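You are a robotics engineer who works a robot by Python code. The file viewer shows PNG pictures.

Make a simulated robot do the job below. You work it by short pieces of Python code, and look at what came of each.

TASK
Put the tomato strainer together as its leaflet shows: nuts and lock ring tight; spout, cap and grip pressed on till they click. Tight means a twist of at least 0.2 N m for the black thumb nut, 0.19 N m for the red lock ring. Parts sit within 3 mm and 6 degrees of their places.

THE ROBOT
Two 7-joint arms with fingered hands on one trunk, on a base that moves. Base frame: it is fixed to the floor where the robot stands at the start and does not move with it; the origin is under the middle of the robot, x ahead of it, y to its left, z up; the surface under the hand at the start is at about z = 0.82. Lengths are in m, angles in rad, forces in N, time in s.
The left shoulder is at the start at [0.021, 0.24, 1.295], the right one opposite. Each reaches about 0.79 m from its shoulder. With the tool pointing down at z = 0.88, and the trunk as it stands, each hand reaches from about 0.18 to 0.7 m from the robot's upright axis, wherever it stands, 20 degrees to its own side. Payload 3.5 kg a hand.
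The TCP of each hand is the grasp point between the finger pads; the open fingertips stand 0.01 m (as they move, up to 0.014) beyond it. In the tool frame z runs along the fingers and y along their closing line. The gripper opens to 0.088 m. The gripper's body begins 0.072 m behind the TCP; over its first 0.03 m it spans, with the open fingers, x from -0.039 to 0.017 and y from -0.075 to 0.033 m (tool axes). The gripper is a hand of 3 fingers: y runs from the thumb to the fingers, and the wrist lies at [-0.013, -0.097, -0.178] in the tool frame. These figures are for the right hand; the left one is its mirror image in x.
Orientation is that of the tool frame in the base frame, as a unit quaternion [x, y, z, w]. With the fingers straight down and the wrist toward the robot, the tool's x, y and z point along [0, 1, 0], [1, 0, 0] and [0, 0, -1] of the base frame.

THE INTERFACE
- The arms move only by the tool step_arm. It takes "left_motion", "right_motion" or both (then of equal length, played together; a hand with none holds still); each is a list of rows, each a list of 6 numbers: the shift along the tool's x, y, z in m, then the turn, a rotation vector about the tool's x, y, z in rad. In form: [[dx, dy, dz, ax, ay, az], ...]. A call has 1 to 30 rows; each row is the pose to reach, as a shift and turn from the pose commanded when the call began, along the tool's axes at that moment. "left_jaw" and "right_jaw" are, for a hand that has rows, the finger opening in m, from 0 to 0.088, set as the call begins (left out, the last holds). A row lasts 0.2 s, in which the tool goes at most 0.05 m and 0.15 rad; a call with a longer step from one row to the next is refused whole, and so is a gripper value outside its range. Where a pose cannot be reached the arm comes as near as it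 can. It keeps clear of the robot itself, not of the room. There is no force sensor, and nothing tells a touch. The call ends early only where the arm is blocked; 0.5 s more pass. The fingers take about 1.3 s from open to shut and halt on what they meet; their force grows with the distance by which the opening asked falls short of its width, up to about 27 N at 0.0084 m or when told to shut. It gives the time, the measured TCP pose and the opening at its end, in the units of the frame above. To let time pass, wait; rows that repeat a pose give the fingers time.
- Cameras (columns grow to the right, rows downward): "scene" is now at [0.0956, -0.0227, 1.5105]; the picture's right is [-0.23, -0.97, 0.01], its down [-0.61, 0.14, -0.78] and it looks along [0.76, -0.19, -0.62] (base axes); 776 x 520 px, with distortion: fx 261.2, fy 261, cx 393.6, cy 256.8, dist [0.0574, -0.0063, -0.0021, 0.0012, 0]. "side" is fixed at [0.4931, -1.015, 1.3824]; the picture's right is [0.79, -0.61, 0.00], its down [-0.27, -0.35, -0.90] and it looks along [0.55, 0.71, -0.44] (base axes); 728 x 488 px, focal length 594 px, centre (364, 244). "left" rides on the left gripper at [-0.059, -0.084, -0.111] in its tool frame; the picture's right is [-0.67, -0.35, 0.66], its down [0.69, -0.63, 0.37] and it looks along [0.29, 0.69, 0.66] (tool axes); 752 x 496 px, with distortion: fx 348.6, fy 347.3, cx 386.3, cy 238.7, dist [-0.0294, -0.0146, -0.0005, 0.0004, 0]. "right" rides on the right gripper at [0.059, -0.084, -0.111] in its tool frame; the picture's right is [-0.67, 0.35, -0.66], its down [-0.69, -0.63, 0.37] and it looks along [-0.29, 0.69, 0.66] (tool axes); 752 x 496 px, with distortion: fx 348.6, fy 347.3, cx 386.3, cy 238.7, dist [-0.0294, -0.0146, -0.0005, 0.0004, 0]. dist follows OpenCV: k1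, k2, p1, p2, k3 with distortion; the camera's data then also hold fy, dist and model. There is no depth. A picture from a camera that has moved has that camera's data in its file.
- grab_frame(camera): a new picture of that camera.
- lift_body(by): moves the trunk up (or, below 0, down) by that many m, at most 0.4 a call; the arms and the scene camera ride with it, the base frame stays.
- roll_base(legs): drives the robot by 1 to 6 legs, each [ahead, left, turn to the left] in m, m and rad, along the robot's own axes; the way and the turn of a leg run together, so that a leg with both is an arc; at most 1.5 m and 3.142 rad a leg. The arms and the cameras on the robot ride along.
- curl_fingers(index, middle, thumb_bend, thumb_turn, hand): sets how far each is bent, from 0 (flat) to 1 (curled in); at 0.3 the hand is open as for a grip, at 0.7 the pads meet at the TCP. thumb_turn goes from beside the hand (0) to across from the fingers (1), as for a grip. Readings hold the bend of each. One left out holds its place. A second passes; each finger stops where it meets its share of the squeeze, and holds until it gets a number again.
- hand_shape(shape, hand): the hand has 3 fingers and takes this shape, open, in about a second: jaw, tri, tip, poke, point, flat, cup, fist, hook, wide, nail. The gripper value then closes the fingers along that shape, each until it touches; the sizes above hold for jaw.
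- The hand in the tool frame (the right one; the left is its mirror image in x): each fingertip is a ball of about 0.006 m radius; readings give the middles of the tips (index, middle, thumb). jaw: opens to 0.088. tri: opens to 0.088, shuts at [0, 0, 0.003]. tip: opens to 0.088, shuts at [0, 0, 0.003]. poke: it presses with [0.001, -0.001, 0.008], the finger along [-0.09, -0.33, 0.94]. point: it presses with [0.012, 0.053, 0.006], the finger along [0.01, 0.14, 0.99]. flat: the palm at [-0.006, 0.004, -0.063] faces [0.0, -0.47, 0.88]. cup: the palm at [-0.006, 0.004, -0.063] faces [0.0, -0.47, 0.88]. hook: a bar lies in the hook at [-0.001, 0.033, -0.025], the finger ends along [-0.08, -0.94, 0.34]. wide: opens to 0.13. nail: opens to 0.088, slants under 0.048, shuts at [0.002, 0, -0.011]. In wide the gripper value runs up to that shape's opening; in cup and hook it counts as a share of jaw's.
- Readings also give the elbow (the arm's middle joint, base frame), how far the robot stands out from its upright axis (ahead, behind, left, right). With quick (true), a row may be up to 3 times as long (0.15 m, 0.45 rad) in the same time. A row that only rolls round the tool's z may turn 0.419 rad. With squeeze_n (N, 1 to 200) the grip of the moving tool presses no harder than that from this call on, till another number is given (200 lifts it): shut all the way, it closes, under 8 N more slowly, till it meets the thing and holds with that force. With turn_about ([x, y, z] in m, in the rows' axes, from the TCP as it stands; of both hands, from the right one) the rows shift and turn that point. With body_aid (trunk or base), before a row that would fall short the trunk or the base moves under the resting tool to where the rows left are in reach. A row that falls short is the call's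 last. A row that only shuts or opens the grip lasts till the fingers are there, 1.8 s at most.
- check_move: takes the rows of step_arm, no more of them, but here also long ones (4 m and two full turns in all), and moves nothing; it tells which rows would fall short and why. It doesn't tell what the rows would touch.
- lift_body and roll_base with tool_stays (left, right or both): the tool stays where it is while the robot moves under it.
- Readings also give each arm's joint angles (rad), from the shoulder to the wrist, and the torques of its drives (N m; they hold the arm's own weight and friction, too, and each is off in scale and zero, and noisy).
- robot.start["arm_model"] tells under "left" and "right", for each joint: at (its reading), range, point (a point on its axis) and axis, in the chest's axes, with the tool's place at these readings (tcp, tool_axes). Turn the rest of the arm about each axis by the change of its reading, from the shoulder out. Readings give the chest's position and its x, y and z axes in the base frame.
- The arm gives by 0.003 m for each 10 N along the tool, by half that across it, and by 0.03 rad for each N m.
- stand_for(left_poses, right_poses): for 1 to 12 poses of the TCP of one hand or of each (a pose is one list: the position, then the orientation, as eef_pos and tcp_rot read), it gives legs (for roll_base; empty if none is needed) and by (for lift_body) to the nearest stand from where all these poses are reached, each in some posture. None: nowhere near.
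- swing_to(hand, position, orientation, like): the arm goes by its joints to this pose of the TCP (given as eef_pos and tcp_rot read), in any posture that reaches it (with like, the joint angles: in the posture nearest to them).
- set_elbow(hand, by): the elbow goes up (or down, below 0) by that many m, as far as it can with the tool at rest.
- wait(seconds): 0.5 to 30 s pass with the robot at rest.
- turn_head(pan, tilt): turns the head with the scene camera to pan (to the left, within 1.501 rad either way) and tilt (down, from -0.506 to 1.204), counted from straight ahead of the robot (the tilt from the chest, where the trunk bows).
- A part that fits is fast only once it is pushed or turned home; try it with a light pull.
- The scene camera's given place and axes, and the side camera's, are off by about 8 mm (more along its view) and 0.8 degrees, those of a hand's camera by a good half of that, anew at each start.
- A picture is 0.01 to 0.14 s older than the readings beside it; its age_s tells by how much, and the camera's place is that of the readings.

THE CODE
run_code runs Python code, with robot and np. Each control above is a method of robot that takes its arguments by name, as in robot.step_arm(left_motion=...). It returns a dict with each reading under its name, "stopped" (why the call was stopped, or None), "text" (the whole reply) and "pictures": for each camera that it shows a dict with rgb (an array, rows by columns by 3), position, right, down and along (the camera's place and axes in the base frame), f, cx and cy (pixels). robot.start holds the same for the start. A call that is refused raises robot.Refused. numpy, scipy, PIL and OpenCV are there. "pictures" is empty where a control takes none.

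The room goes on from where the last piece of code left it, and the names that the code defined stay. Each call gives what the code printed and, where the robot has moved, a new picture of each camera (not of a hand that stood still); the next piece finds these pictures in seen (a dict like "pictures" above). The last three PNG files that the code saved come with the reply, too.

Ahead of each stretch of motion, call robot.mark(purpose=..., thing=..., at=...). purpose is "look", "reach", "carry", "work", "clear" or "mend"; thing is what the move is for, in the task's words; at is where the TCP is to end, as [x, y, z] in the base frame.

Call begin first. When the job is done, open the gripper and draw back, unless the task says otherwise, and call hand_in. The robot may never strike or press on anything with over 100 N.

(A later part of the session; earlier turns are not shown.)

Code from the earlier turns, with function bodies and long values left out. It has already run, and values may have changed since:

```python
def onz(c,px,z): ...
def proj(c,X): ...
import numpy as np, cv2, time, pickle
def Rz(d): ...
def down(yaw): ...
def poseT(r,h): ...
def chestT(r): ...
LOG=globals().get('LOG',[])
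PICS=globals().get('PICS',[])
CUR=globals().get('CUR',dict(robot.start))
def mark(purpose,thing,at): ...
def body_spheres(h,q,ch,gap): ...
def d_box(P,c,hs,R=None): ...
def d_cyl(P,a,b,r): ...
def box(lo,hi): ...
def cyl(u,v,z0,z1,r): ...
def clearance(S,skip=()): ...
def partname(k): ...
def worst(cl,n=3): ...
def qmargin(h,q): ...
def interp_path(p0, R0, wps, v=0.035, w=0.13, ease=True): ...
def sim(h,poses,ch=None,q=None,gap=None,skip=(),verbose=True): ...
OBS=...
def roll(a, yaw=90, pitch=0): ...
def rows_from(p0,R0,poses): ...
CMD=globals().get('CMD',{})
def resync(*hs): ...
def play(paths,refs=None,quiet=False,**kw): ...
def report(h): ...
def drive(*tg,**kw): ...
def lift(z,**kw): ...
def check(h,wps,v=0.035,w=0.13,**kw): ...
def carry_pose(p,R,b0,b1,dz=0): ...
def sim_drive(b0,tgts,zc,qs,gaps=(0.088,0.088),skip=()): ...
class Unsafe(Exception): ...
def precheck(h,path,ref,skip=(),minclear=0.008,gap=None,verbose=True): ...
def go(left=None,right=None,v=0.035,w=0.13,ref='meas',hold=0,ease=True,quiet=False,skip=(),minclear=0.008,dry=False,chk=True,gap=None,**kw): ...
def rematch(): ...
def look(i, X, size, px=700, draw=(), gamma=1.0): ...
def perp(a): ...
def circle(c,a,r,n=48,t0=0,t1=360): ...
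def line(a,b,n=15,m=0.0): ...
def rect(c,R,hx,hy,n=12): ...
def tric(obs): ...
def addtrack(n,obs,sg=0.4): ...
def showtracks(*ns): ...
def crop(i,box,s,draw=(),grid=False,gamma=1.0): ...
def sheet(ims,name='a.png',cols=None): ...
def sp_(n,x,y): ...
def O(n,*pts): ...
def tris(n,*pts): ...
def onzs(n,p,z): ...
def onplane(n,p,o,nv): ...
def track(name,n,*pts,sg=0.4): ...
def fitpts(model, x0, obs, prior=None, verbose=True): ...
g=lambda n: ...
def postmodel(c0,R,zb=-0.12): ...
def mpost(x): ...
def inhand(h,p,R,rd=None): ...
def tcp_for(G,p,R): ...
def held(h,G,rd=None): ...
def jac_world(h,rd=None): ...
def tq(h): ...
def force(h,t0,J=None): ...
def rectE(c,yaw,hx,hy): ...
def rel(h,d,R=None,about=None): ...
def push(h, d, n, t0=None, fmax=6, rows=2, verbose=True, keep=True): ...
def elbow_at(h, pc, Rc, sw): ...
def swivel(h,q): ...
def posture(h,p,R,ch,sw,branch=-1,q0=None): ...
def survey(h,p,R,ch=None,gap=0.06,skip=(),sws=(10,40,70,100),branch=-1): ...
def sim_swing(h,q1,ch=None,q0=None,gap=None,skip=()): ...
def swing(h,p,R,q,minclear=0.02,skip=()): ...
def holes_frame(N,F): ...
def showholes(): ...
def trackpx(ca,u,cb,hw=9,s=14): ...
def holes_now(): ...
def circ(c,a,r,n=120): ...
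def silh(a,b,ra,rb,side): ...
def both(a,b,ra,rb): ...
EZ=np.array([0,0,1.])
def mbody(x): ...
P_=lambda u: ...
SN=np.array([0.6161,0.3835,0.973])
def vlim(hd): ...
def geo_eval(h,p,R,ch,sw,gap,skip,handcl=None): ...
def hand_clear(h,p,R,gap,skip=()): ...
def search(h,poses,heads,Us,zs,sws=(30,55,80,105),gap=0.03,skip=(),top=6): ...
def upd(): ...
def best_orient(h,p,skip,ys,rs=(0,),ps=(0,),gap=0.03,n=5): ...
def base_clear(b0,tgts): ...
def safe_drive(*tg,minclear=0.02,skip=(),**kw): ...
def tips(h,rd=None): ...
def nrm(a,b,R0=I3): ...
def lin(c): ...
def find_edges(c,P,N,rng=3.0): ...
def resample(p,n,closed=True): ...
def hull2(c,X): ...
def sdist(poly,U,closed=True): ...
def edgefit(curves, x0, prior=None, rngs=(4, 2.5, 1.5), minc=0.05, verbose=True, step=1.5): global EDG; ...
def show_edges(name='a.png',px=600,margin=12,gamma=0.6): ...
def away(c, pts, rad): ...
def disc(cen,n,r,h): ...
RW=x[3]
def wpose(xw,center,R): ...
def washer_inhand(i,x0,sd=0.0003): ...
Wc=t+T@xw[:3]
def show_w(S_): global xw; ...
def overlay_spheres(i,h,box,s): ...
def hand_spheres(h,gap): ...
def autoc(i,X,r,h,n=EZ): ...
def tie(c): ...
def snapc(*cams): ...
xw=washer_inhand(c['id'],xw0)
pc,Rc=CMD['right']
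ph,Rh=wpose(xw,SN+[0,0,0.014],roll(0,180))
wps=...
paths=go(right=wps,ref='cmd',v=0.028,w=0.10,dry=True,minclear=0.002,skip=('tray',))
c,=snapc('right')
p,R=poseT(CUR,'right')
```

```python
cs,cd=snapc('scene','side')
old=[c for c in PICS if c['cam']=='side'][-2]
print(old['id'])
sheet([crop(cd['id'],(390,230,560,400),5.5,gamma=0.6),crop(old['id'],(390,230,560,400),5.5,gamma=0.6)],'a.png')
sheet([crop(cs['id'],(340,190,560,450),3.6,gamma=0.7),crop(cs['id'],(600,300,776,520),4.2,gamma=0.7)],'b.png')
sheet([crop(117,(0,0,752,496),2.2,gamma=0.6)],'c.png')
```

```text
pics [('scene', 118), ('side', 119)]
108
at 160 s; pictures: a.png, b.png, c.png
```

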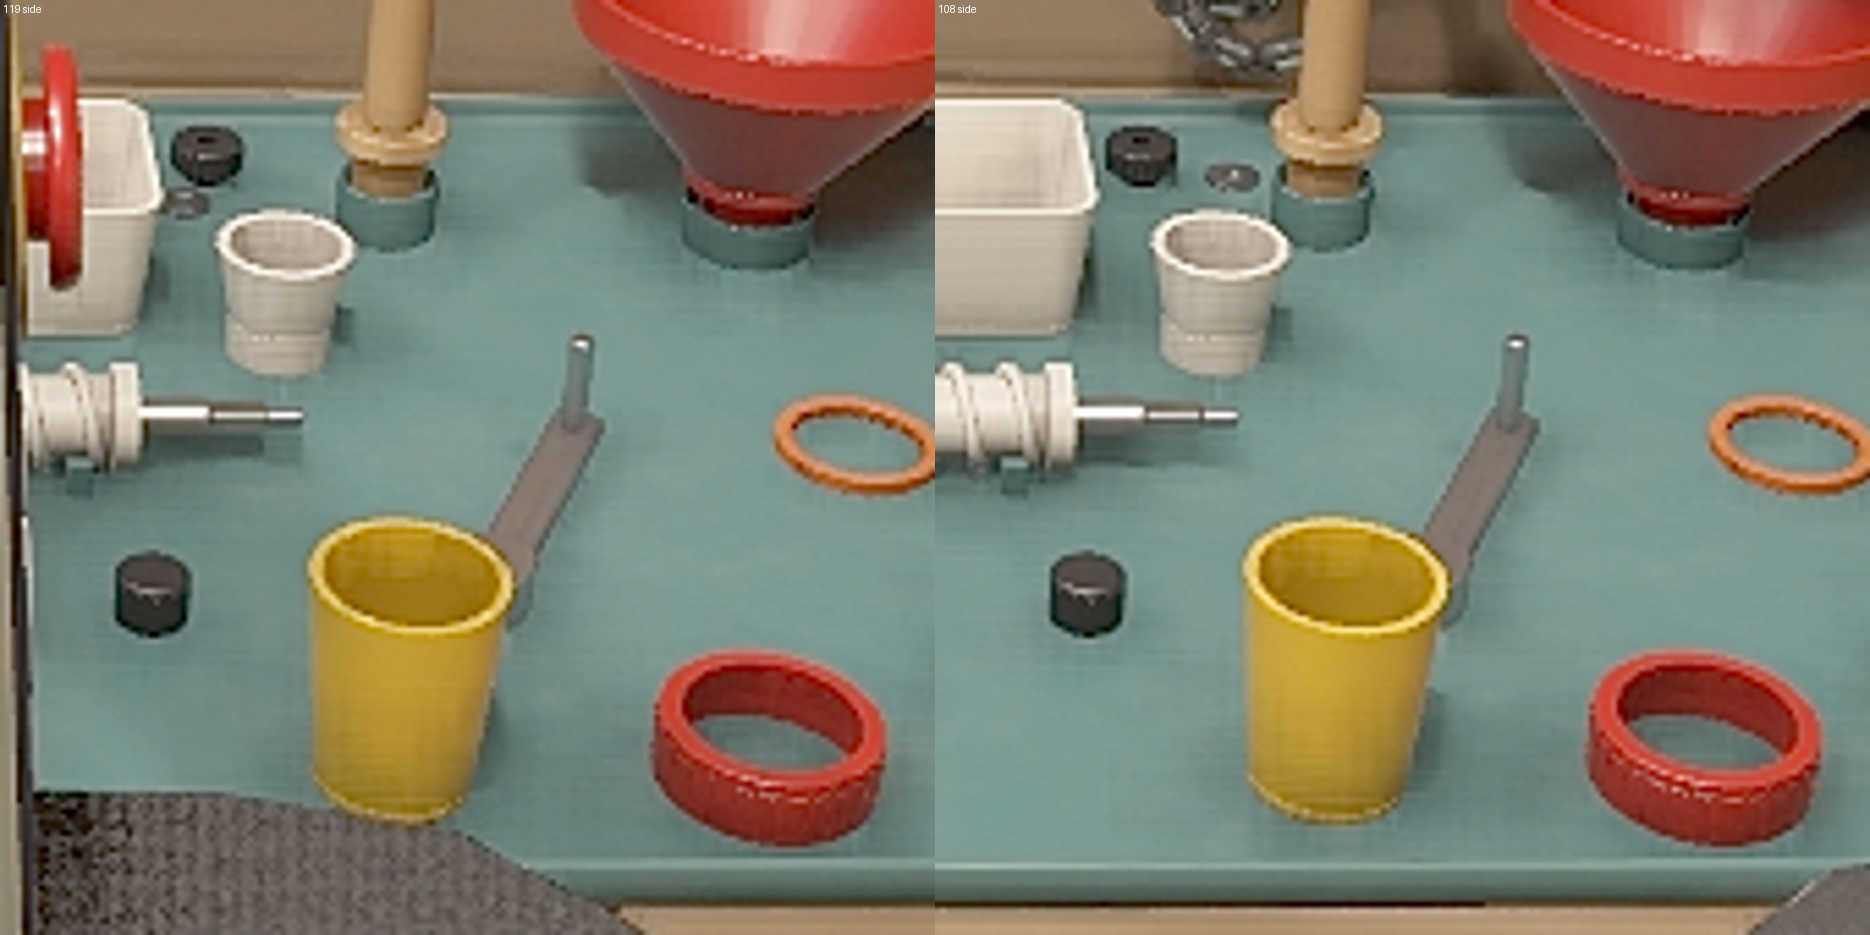

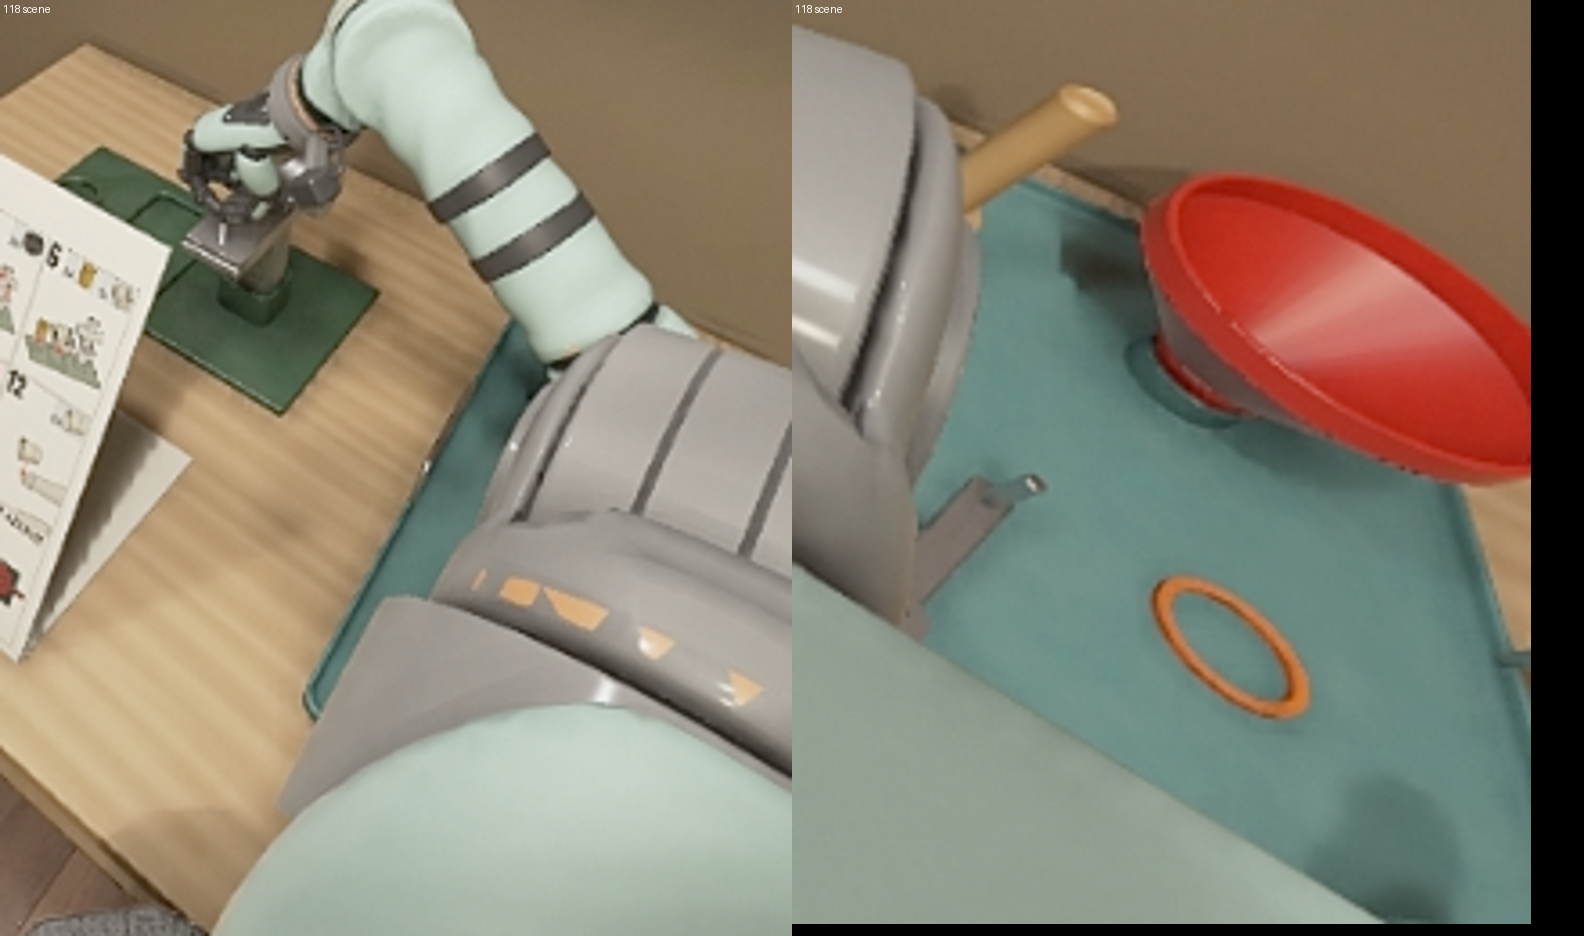

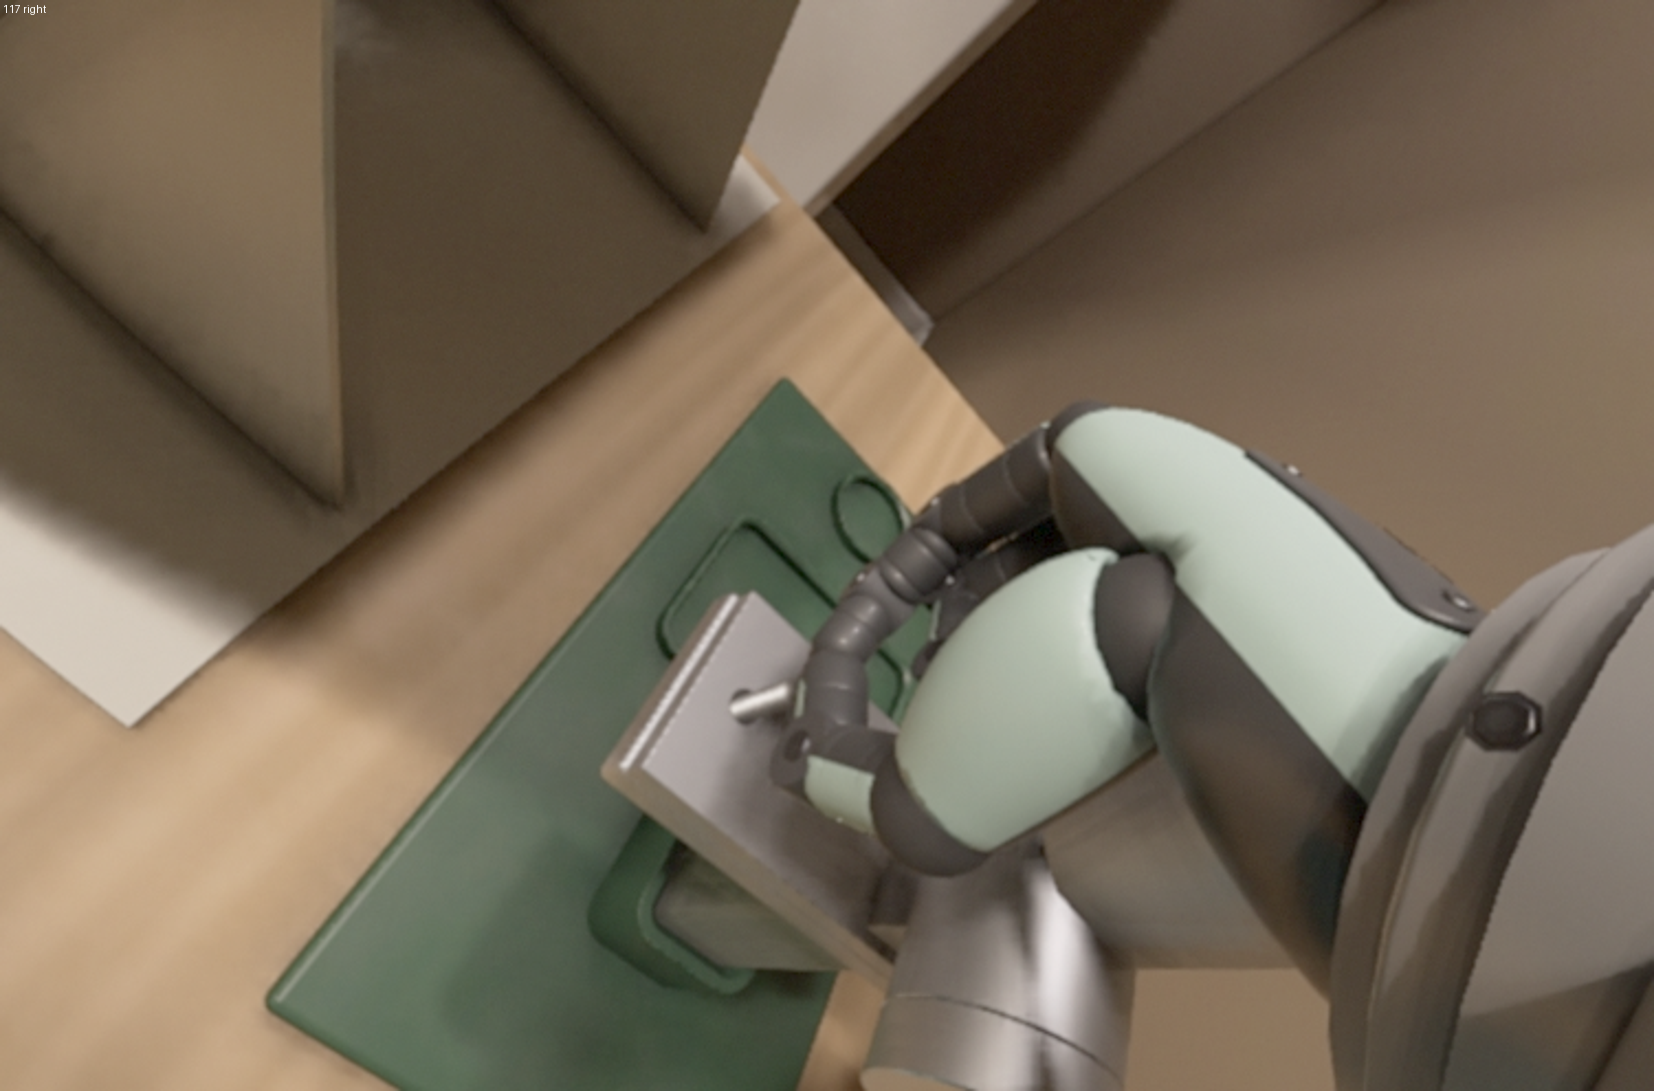

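```python
W3=onzs('a',(185,203),0.8279); print(W3, onzs('a',(935+297,177),0.8279))
idx=[i for i,(n,kw,r) in enumerate(LOG) if kw.get('squeeze_n')==5]
print(idx, list(LOG[-1][2].keys()))
def showlog(i):
    n,kw,r=LOG[i]
    if 'right_eef_pos' not in r: return
    p,R=poseT(r,'right'); k=[k for k in r if k.startswith('right') and 'tip' in k][0]
    m=kw.get('right_motion')
    print(i,n,{k:v for k,v in kw.items() if 'motion' not in k and k!='legs'},len(m) if m else '',np.round(m[-1][:3],4) if m else '',np.round(p,4),np.round(R[:,2],2),r['right_finger_gap'],r[k],[v for k,v in r.items() if k.startswith('right') and 'bend' in k], 't',r['t'])
for j in idx:
    for i in range(j-4,min(j+5,len(LOG))): showlog(i)
    print()
print([(c['id'],c['rd']['t'],c['rd']['right_finger_gap']) for c in PICS if c['cam']=='right' and c['id']>88])
```

```text
[1.1117 0.5641 0.8279] [1.1532 0.5858 0.8279]
[62, 85, 96] ['stopped', 'text', 't', 'left_eef_pos', 'left_tcp_rot', 'left_finger_gap', 'left_shape', 'left_bend', 'left_fingertips', 'left_joint angles', 'left_joint torques', 'left_elbow', 'right_eef_pos', 'right_tcp_rot', 'right_finger_gap', 'right_shape', 'right_bend', 'right_fingertips', 'right_joint angles', 'right_joint torques', 'right_elbow', "right joints allow a turn about the tool's z of", 'trunk travel left (down, up)', 'robot x, y, heading', 'stands out', 'chest position', 'chest axes', 'head pan, tilt']
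58 step_arm {} 5 [-0.0008 -0.0019  0.0401] [1.3394 0.2265 0.8265] [-0.  0. -1.] 0.0294 [[0.001, 0.0209, -0.0115], [-0.0067, -0.0028, -0.0391], [0.0011, -0.0211, -0.0103]] [[0.68, 0.93, 0.5, 1.0]] t 90.0
59 step_arm {} 1 [0.0011 0.002  0.003 ] [1.3348 0.2266 0.8222] [ 0.  0. -1.] 0.0294 [[0.001, 0.0209, -0.0115], [-0.0067, -0.0028, -0.0391], [0.0011, -0.0211, -0.0103]] [[0.68, 0.93, 0.5, 1.0]] t 90.7
60 step_arm {} 1 [0.     0.     0.0015] [1.3356 0.2255 0.8208] [ 0.  0. -1.] 0.0294 [[0.001, 0.0209, -0.0115], [-0.0067, -0.0028, -0.0391], [0.0006, -0.0208, -0.0116]] [[0.68, 0.93, 0.5, 1.0]] t 91.1
61 step_arm {} 1 [0.     0.     0.0015] [1.3351 0.2262 0.8208] [ 0.  0. -1.] 0.0291 [[0.001, 0.0209, -0.0115], [-0.0067, -0.0028, -0.0391], [0.0006, -0.0208, -0.0116]] [[0.68, 0.93, 0.5, 1.0]] t 91.6
62 step_arm {'right_jaw': 0.0, 'squeeze_n': 5} 1 [0. 0. 0.] [1.3341 0.2268 0.8213] [-0.  0. -1.] 0.02 [[0.0021, 0.0139, -0.0115], [-0.0067, -0.0028, -0.0391], [0.0018, -0.016, -0.0127]] [[0.72, 0.93, 0.5, 1.0]] t 92.3
63 step_arm {} 4 [-0.    -0.    -0.032] [1.3329 0.2264 0.8517] [ 0.  0. -1.] 0.0134 [[0.0031, 0.0113, -0.0106], [-0.007, -0.0023, -0.0458], [0.0016, -0.0149, -0.0117]] [[0.73, 0.98, 0.5, 1.0]] t 93.6
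64 step_arm {} 3 [-0.   -0.   -0.03] [1.3344 0.2254 0.8823] [ 0.  0. -1.] 0.0133 [[0.0029, 0.0118, -0.0101], [-0.0073, -0.0024, -0.0478], [0.0016, -0.0149, -0.0117]] [[0.73, 1.0, 0.5, 1.0]] t 94.6
65 step_arm {} 12 [-0.0559 -0.1729 -0.1875] [1.5166 0.2347 1.0697] [-0.  0. -1.] 0.0133 [[0.0018, 0.013, -0.0095], [-0.0073, -0.0024, -0.0478], [0.0016, -0.0136, -0.0118]] [[0.72, 1.0, 0.5, 1.0]] t 98.1
66 roll_base {}   [0.7165 0.4203 1.0674] [-0.   -0.01 -1.  ] 0.0126 [[0.0015, 0.0119, -0.0103], [-0.0073, -0.0024, -0.0478], [0.0015, -0.0142, -0.0114]] [[0.73, 1.0, 0.5, 1.0]] t 102.6

81 step_arm {} 5 [-0.0034  0.002   0.0357] [1.1616 0.6109 0.8242] [ 0.01 -0.08 -1.  ] 0.0284 [[0.0015, 0.0197, -0.0104], [-0.0073, -0.0029, -0.0404], [0.0018, -0.021, -0.0107]] [[0.68, 0.93, 0.48, 1.0]] t 124.7
82 step_arm {} 1 [-0.0008  0.0001  0.0019] [1.163  0.6123 0.8239] [ 0.01 -0.08 -1.  ] 0.0278 [[0.0015, 0.0197, -0.0104], [-0.0073, -0.0029, -0.0404], [0.0018, -0.021, -0.0107]] [[0.68, 0.93, 0.48, 1.0]] t 125.1
83 step_arm {} 1 [-0.0001  0.0001  0.0015] [1.1613 0.6123 0.8235] [ 0.01 -0.08 -1.  ] 0.0277 [[0.0004, 0.0201, -0.0109], [-0.0073, -0.0029, -0.0404], [0.0018, -0.021, -0.0107]] [[0.69, 0.93, 0.49, 1.0]] t 125.7
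84 step_arm {} 1 [-0.0001  0.0001  0.0015] [1.1626 0.6106 0.8215] [ 0.01 -0.08 -1.  ] 0.0278 [[0.0004, 0.0201, -0.0109], [-0.0073, -0.0029, -0.0404], [0.0018, -0.021, -0.0107]] [[0.69, 0.93, 0.5, 1.0]] t 126.2
85 step_arm {'right_jaw': 0.0, 'squeeze_n': 5} 6 [-0.0006  0.0003  0.0007] [1.1626 0.6126 0.8211] [ 0.01 -0.08 -1.  ] 0.0146 [[0.0021, 0.0114, -0.0115], [-0.0071, -0.0018, -0.0481], [0.0013, -0.015, -0.0108]] [[0.73, 1.0, 0.5, 1.0]] t 128.4
86 step_arm {} 4 [ 0.0022 -0.0014 -0.0319] [1.1622 0.6143 0.853 ] [ 0.01 -0.08 -1.  ] 0.0 [[0.0044, 0.0046, -0.0101], [-0.007, -0.0035, -0.0407], [0.0012, -0.0067, -0.0107]] [[0.76, 0.93, 0.55, 1.0]] t 129.7
87 step_arm {'right_jaw': 0.028} 11 [ 0.0661  0.0037 -0.1833] [1.1324 0.569  1.0402] [-0. -0. -1.] 0.0277 [[0.0008, 0.0205, -0.0091], [-0.007, -0.0035, -0.0407], [0.0023, -0.0201, -0.011]] [[0.68, 0.93, 0.5, 1.0]] t 132.3
88 roll_base {'tool_stays': 'right'}   [1.1282 0.5678 1.041 ] [-0. -0. -1.] 0.0277 [[0.0008, 0.0205, -0.0091], [-0.007, -0.0035, -0.0407], [0.0023, -0.0201, -0.011]] [[0.68, 0.93, 0.5, 1.0]] t 140.2
89 set_elbow {'hand': 'right', 'by': -0.05}   [1.1291 0.5684 1.0418] [-0. -0. -1.] 0.0275 [[0.0008, 0.0205, -0.0091], [-0.007, -0.0035, -0.0407], [0.0023, -0.0201, -0.011]] [[0.68, 0.93, 0.5, 1.0]] t 141.2

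92 step_arm {} 2 [0.0009 0.001  0.005 ] [1.1559 0.5876 0.8239] [ 0.01 -0.01 -1.  ] 0.0275 [[0.0008, 0.0205, -0.0091], [-0.007, -0.0035, -0.0407], [0.0023, -0.0201, -0.011]] [[0.68, 0.93, 0.5, 1.0]] t 147.0
93 step_arm {} 1 [ 0.    -0.     0.002] [1.155  0.5884 0.822 ] [ 0.01 -0.01 -1.  ] 0.0275 [[0.0008, 0.0203, -0.011], [-0.007, -0.0035, -0.0407], [0.0023, -0.0201, -0.011]] [[0.68, 0.93, 0.5, 1.0]] t 147.6
94 step_arm {} 1 [ 0.    -0.     0.002] [1.1543 0.5877 0.8211] [ 0.02 -0.01 -1.  ] 0.0282 [[0.0008, 0.0203, -0.011], [-0.007, -0.0035, -0.0407], [0.0023, -0.0201, -0.011]] [[0.68, 0.93, 0.5, 1.0]] t 148.3
95 step_arm {} 1 [ 0.    -0.     0.002] [1.1546 0.5879 0.821 ] [ 0.02 -0.01 -1.  ] 0.0279 [[0.0008, 0.0203, -0.011], [-0.007, -0.0035, -0.0407], [0.0023, -0.0201, -0.011]] [[0.69, 0.93, 0.5, 1.0]] t 148.7
96 step_arm {'right_jaw': 0.0, 'squeeze_n': 5} 5 [0. 0. 0.] [1.1547 0.5869 0.8195] [ 0.02 -0.01 -1.  ] 0.0156 [[0.0016, 0.0113, -0.0109], [-0.0069, -0.0036, -0.0433], [0.0015, -0.0148, -0.0116]] [[0.73, 0.96, 0.5, 1.0]] t 150.2
97 step_arm {} 5 [-0.0007  0.     -0.04  ] [1.153  0.5873 0.8554] [ 0.01 -0.01 -1.  ] 0.0146 [[0.0016, 0.0113, -0.0109], [-0.0072, -0.0033, -0.0476], [0.0015, -0.0148, -0.0116]] [[0.73, 0.99, 0.5, 1.0]] t 152.3
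98 step_arm {} 30 [ 0.3228 -0.4745 -0.1285] [0.6144 0.3845 0.9788] [ 0.  0. -1.] 0.0 [[0.0036, 0.0029, -0.0103], [-0.0072, -0.0028, -0.0475], [0.0024, -0.0062, -0.0107]] [[0.76, 0.99, 0.55, 1.0]] t 159.5

[(89, 88.9, 0.0294), (90, 90.0, 0.0294), (91, 91.6, 0.0291), (92, 92.3, 0.02), (93, 93.6, 0.0134), (94, 94.6, 0.0133), (95, 107.1, 0.0129), (97, 107.9, 0.0129), (99, 108.7, 0.0129), (100, 109.9, 0.0129), (101, 114.1, 0.0291), (102, 121.0, 0.0284), (103, 123.6, 0.0284), (105, 126.2, 0.0278), (106, 128.4, 0.0146), (107, 129.7, 0.0), (110, 140.2, 0.0277), (111, 145.0, 0.0275), (112, 145.0, 0.0275), (113, 145.0, 0.0275), (114, 146.3, 0.0275), (115, 148.7, 0.0279), (116, 152.3, 0.0146), (117, 159.5, 0.0)]
at 160 s; pictures: none, as the robot has not moved
```

```python
ims=[crop(i,(335,262,415,352),6,gamma=0.5) for i in(91,92,93,95,106,116)]
sheet(ims,'a.png',3)
ims=[crop(i,(320,240,440,380),5,gamma=0.55) for i in(101,107,117)]
sheet(ims,'b.png',3)
print([(c['id'],c['cam']) for c in PICS if c['id']>85])
```

```text
[(86, 'side'), (87, 'right'), (88, 'scene'), (89, 'right'), (90, 'right'), (91, 'right'), (92, 'right'), (93, 'right'), (94, 'right'), (95, 'right'), (96, 'scene'), (97, 'right'), (98, 'scene'), (99, 'right'), (100, 'right'), (101, 'right'), (102, 'right'), (103, 'right'), (104, 'side'), (105, 'right'), (106, 'right'), (107, 'right'), (108, 'side'), (109, 'scene'), (110, 'right'), (111, 'right'), (112, 'right'), (113, 'right'), (114, 'right'), (115, 'right'), (116, 'right'), (117, 'right'), (118, 'scene'), (119, 'side')]
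at 160 s; pictures: a.png, b.png
```

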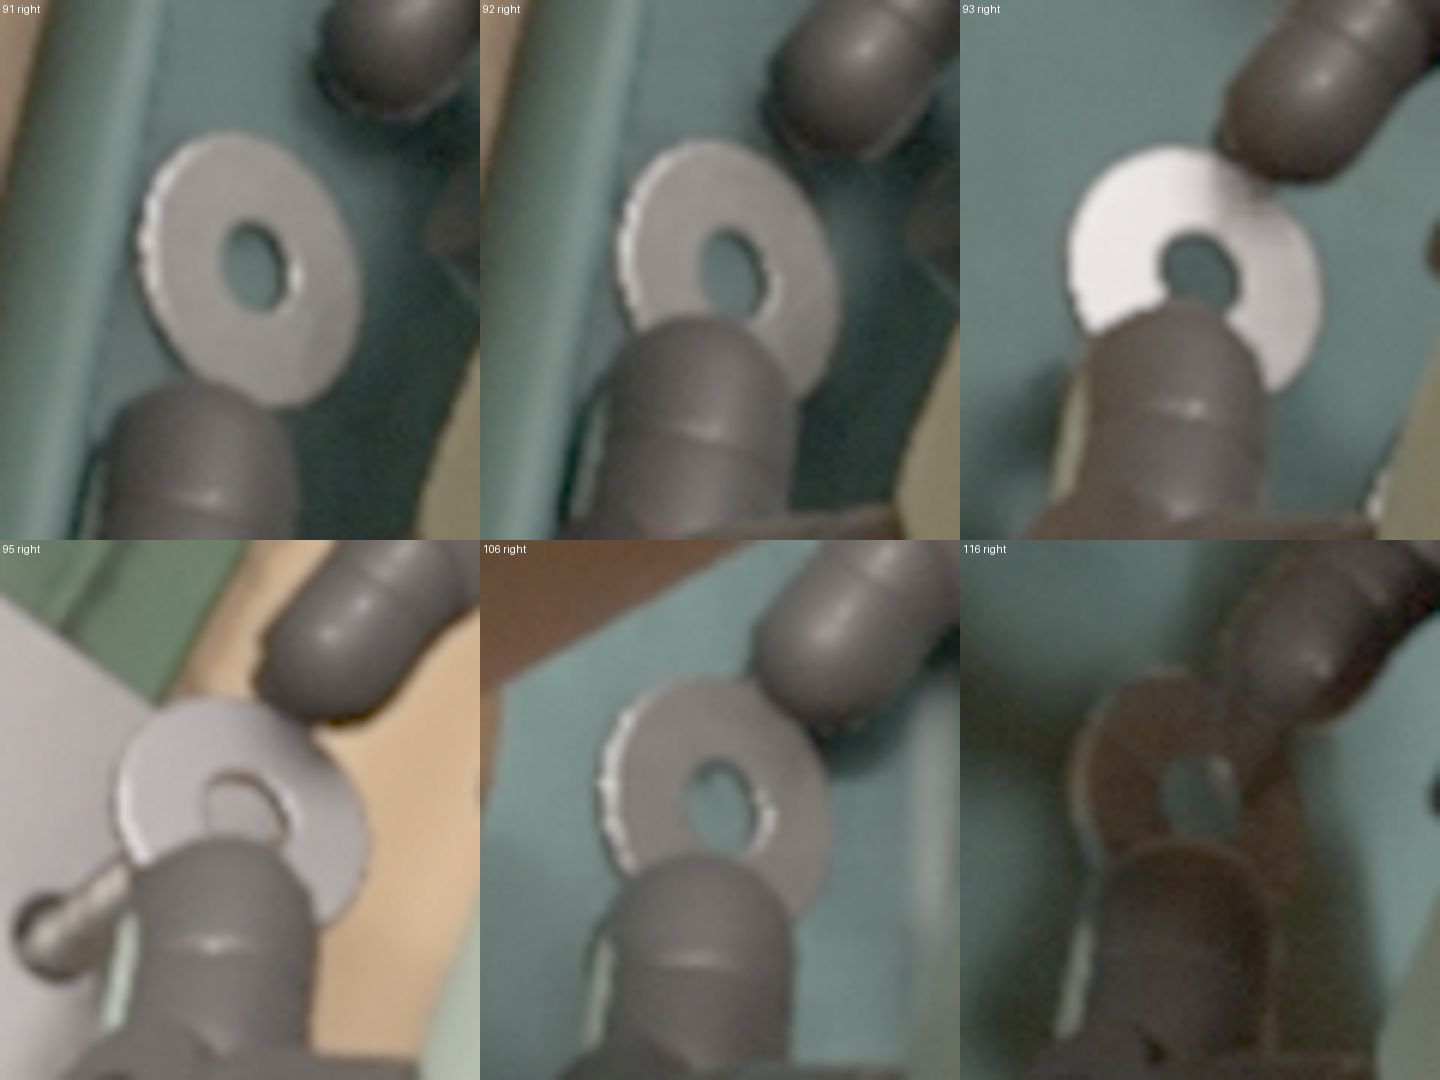

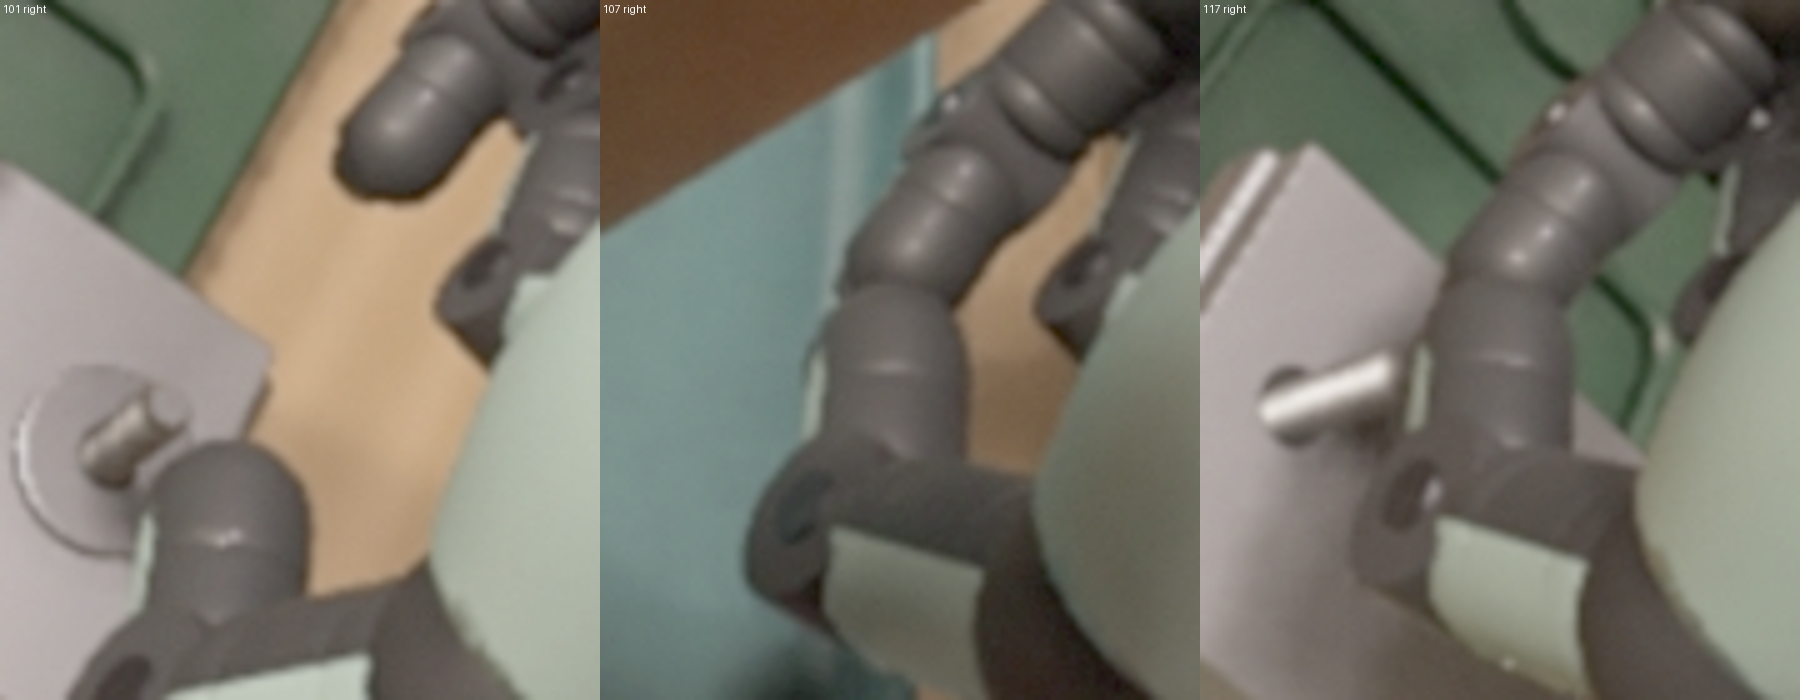

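```python
def rrect(c,yaw,hx,hy,r,n=8):
    P=[]
    for k,(sx,sy) in enumerate(((1,1),(-1,1),(-1,-1),(1,-1))):
        for t in np.radians(np.linspace(90*k,90*k+90,n)): P.append([sx*(hx-r)+r*np.cos(t),sy*(hy-r)+r*np.sin(t),0])
    return np.array(c)+np.array(P)@Rz(yaw).T
cands=[c['id'] for c in PICS if c['cam'] in('right','left') and ((np.array([1.035,0.513,0.87])-c['position'])@c['along'])>0.1 and np.linalg.norm(np.array([1.035,0.513,0.87])-c['position'])<0.62 and 40<proj(c,np.array([1.035,0.513,0.87]))[0]<710 and 30<proj(c,np.array([1.035,0.513,0.87]))[1]<470]
print(cands)
D0=rrect([1.0355,0.513,0.872],2.5,0.0635,0.045,0.012)
sheet([look(i,np.array([1.045,0.52,0.86]),0.2,480,draw=[D0],gamma=0.8) for i in cands[-8:]],'a.png',4)
```

```text
[21, 23, 87, 89, 90, 91, 92, 93, 94, 102, 110]
at 160 s; pictures: a.png
```

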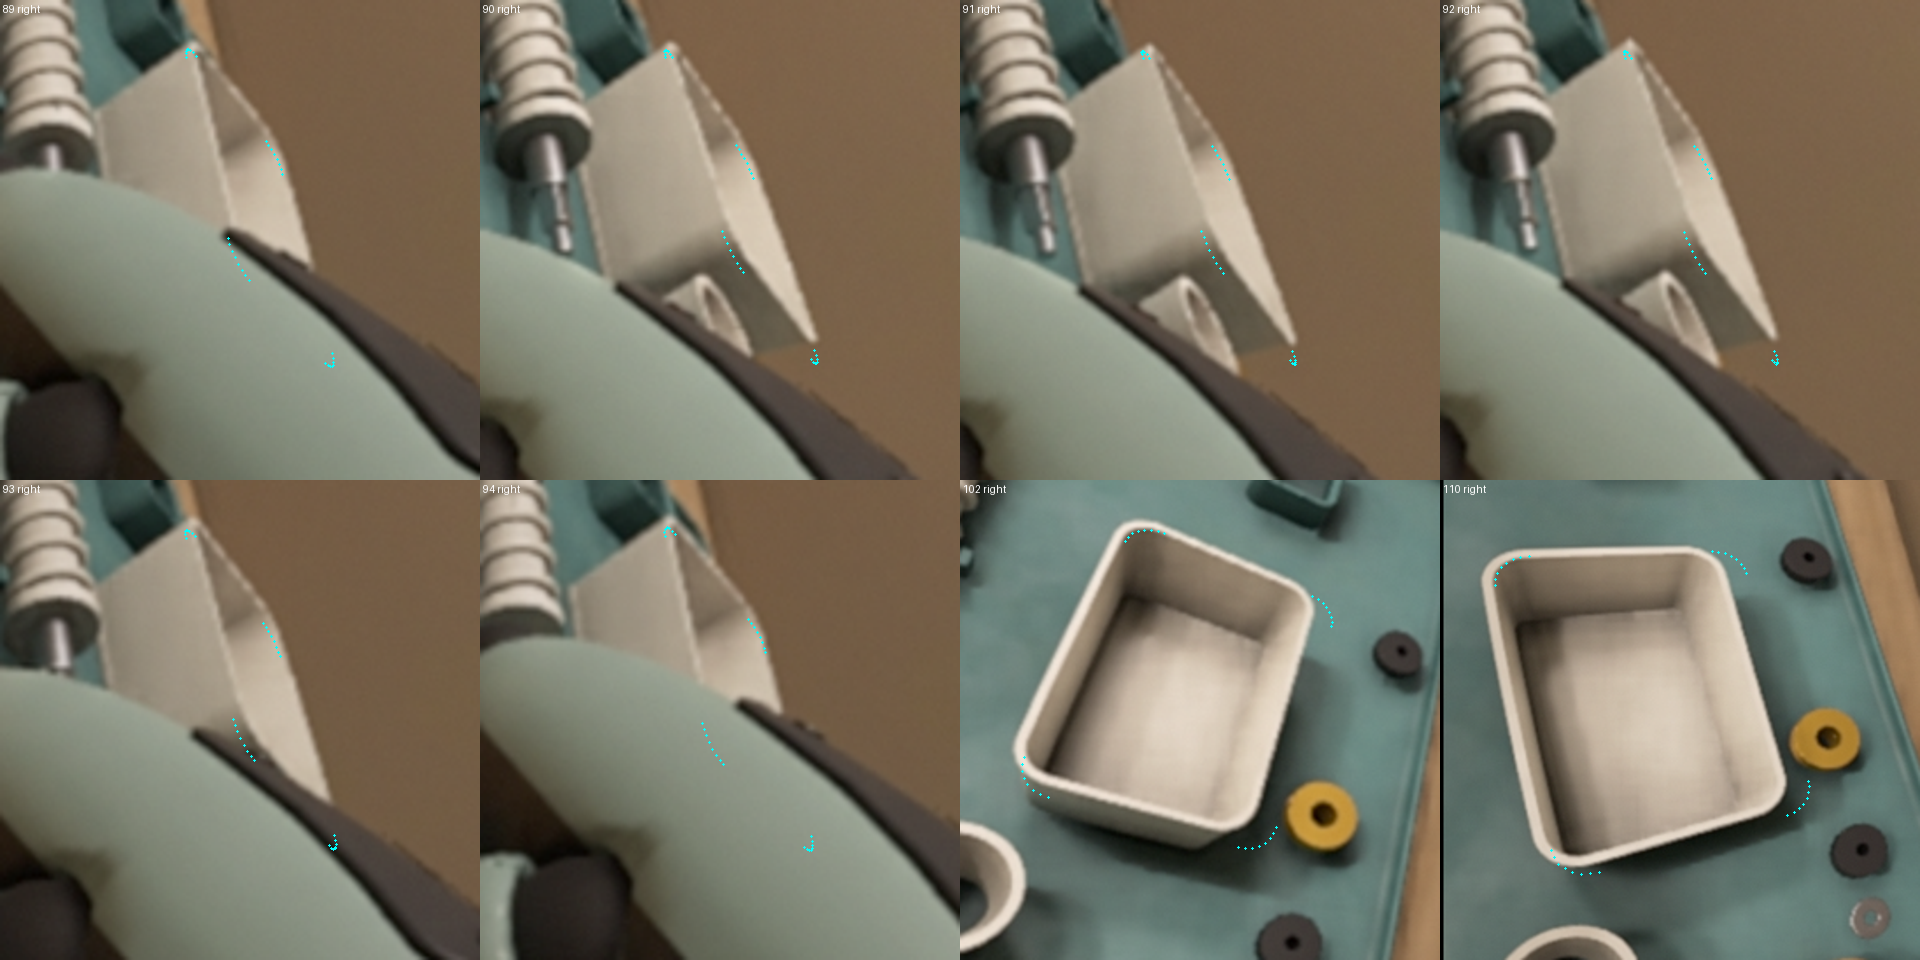

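```python
md=lambda x:{'rim':(lambda P:np.r_[P,P[:1]])(rrect(x[:3],x[3]*100,x[4],x[5],x[6]))}
obs=[('rim',o) for o in O('a',(1140,520),(1112,535),(1060,650),(1015,752),(1030,783),(1120,812),(1222,833),(1258,812),(1290,700),(1313,605),(1298,580),(1220,548),
 (1510,549),(1483,580),(1505,700),(1535,845),(1577,867),(1680,840),(1770,812),(1786,787),(1755,670),(1724,565),(1695,546),(1600,547))]
x=fitpts(md,[1.034,0.508,0.873,0.025,0.062,0.042,0.011],obs)
inside=lambda P:np.ones(len(P),bool)
f=lambda x,c:proj(c,rrect(x[:3],x[3]*100,x[4],x[5],x[6]))
xd=edgefit([(102,f,None),(110,f,None),(112,f,lambda P:P[:,1]<480),(116,f,lambda P:P[:,1]<480),(119,f,lambda P:P[:,0]>406)],x,rngs=(2,1.5))
show_edges('b.png',390)
```

```text
fit [1.0328 0.5064 0.8732 0.0254 0.064  0.0428 0.0153] sd [0.42 0.15 1.01 1.71 0.31 0.18 0.72] res [ 0.3  1.2 -0.1 -0.1  0.9  1.4 -0.3  0.2 -0.3 -0.7  1.1  0.2  0.1 -0.8 -0.1  0.2 -0.7 -0.5  0.2  0.1  0.   0.4 -0.  -0.9]
Traceback (most recent call last):
  File "code100", line 8, in <module>
    xd=edgefit([(102,f,None),(110,f,None),(112,f,lambda P:P[:,1]<480),(116,f,lambda P:P[:,1]<480),(119,f,lambda P:P[:,0]>406)],x,rngs=(2,1.5))
numpy._core._exceptions._ArrayMemoryError: Unable to allocate 174. GiB for an array with shape (23346320027,) and data type float64
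at 160 s; pictures: none, as the robot has not moved
```

```python
DISH=x.copy()
def set_dish(c,yaw,z0,z1):
    for k in list(OBS):
        if k.startswith('dish'): del OBS[k]
    R=Rz(yaw); hx,hy,r=0.064,0.043,0.013; m=np.array([c[0],c[1],(z0+z1)/2])
    OBS['dishA']=('b',m,np.array([hx,hy-r,(z1-z0)/2]),R); OBS['dishB']=('b',m,np.array([hx-r,hy,(z1-z0)/2]),R)
    for k,(sx,sy) in enumerate(((1,1),(-1,1),(-1,-1),(1,-1))):
        q=m+R@[sx*(hx-r),sy*(hy-r),0]; OBS['dishC%d'%k]=cyl(q[0],q[1],z0,z1,r)
set_dish(DISH[:2],2.5,0.826,0.874)
W3=np.array([1.1125,0.5655,0.8279])
for yaw in range(90,200,10):
    R=roll(0,yaw); p=W3-R@[0.0005,0,0]; p[2]=0.8215
    print(yaw,worst(hand_clear('right',p,R,0.026,('tray','table')),4), [ (sw,np.round(r,3).tolist() if r else None) for sw in(20,50,80) for r in [geo_eval('right',p,R,chestT(CUR),sw,0.026,('tray',))]])
```

```text
90 nut2/finger -11 dishA/thumb 4 dishC0/thumb 9 dishB/thumb 17 [(20, [0.065, 0.474, 59.185]), (50, [0.071, 0.474, 47.914]), (80, [0.068, 0.474, 33.917])]
100 nut2/finger -7 dishA/thumb 11 dishC0/thumb 14 pusher/palm 18 [(20, [0.062, 0.484, 61.541]), (50, [0.061, 0.484, 48.667]), (80, [0.06, 0.484, 33.068])]
110 nut2/finger -4 pusher/palm 9 bush/finger 13 dishC0/thumb 18 [(20, [0.05, 0.496, 64.996]), (50, [0.051, 0.496, 51.388]), (80, [0.05, 0.496, 35.419])]
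120 pusher/wrist -1 nut2/finger -1 bush/finger 7 pusherB/thumb 19 [(20, [0.038, 0.51, 69.164]), (50, [0.039, 0.51, 55.632]), (80, [0.04, 0.51, 40.368])]
130 pusher/wrist -12 bush/finger 1 nut2/finger 2 pusherB/thumb 12 [(20, [0.025, 0.525, 73.686]), (50, [0.027, 0.525, 60.895]), (80, [0.028, 0.525, 46.995])]
140 pusher/wrist -25 bush/finger -4 pusherB/thumb 4 nut2/finger 5 [(20, [0.012, 0.54, 78.236]), (50, [0.015, 0.54, 66.723]), (80, [0.017, 0.54, 54.565])]
150 pusher/wrist -36 bush/finger -8 pusherB/thumb -2 nut2/finger 8 [(20, [-0.001, 0.555, 82.495]), (50, [0.003, 0.555, 72.743]), (80, [0.005, 0.555, 62.621])]
160 pusher/wrist -42 bush/finger -8 pusherB/thumb -7 dishB/finger 9 [(20, None), (50, None), (80, None)]
170 pusher/wrist -36 pusherB/thumb -8 bush/finger -6 dishB/finger 4 [(20, None), (50, None), (80, None)]
180 pusher/wrist -24 pusherB/thumb -5 dishB/finger -3 bush/finger -1 [(20, None), (50, None), (80, None)]
190 pusher/cam -19 dishB/finger -10 dishC0/finger -7 pusherB/thumb -0 [(20, None), (50, None), (80, None)]
at 160 s; pictures: none, as the robot has not moved
```

```python
pc,Rc=CMD['right']
Rw=roll(0,112); ph=np.array([1.110,0.563,0.90])
mark('mend','washer',np.r_[W3[:2],0.8215])
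wps=[(pc+[0.004,-0.004,0.04],Rc),(np.array([0.72,0.385,1.04]),roll(0,170)),(np.array([1.06,0.53,1.0]),roll(0,112)),(ph+[-0.005,-0.003,0.03],Rw),(ph,Rw)]
go(right=wps,ref='cmd',v=0.04,w=0.13,right_jaw=0.027,minclear=0.005,skip=('tray',))
c,=snapc('right')
sheet([crop(c['id'],(0,0,752,496),1.4,gamma=0.7),look(c,W3,0.08,694,draw=[circle(W3,EZ,RW)],gamma=0.6)],'a.png')
```

```text
right n 17 err 0.0000 margin j4 0.17 | q [-0.6   0.23  1.64  1.57  1.35 -1.51 -0.02] elb [1.12  0.199 1.02 ] | hNeck/finger 23 pusher/palm 23 hTube/thumb 34 hCollar/finger 35
right t 164.0 [1.1088 0.5641 0.8998] dp [-1.2  1.1 -0.2] dr [ 1. -2. -0.] gap 0.0272 elb [1.122 0.198 1.021] q [-0.62  0.24  1.62  1.57  1.35 -1.5  -0.01] chz 1.241
pics [('right', 120)]
at 164 s; pictures: scene, right, side
```

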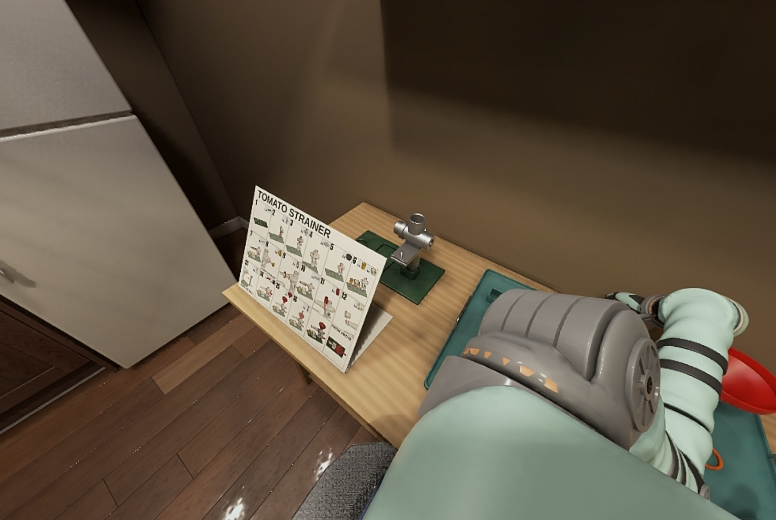

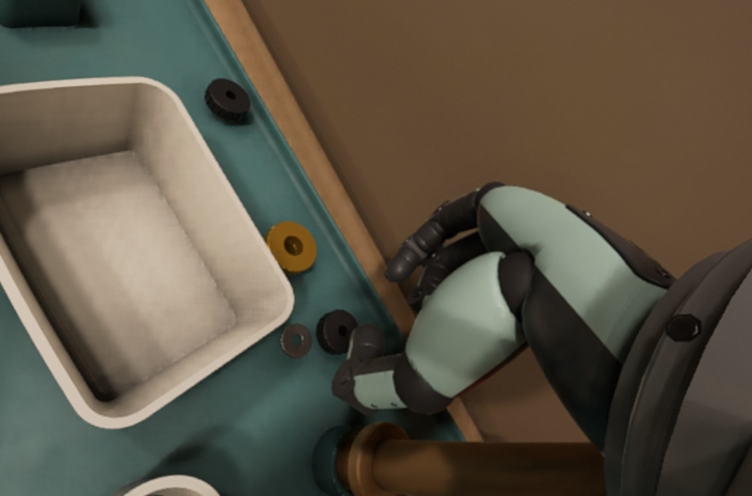

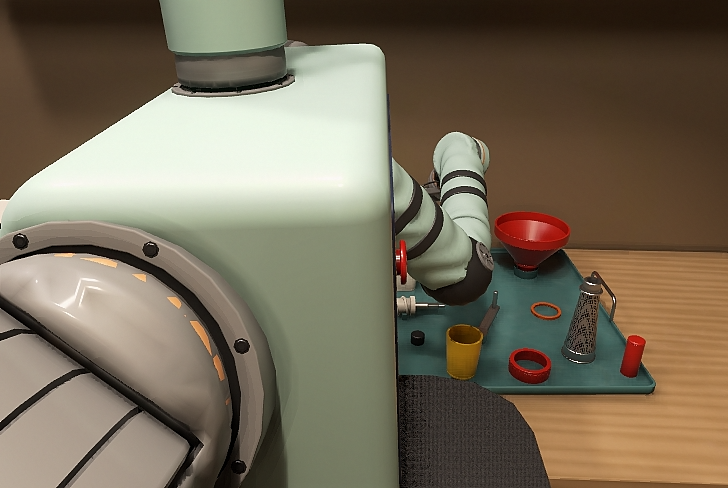

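```python
c=PICS[120]
W3=onz(c,np.array([295.5,341.]),0.8279); print(W3)
x=edgefit([(120,lambda x,c:hull2(c,disc([x[0],x[1],0.8279],EZ,x[2],0.0016)),None)],[W3[0],W3[1],RW],prior=[0.003,0.003,0.001]); W3=np.r_[x[:2],0.8279]
N2=g('nut2'); B=g('bush')
sheet([look(c,W3+[-0.01,0.012,0.005],0.10,900,draw=[circle(W3,EZ,RW),circle(N2,EZ,0.013),circle(B,EZ,0.015)],gamma=0.55),look(112,N2+[0,0,-0.005],0.05,900,draw=[circle(N2,EZ,0.013)],gamma=0.45)],'a.png')
print(N2,B)
```

```text
[1.1118 0.5657 0.8279]
edgefit [1.1117 0.5668 0.0099] sd [0.05 0.06 0.04] n [69] med [0.19]
[1.1207 0.5869 0.8407] [1.0621 0.5832 0.8459]
at 164 s; pictures: a.png
```

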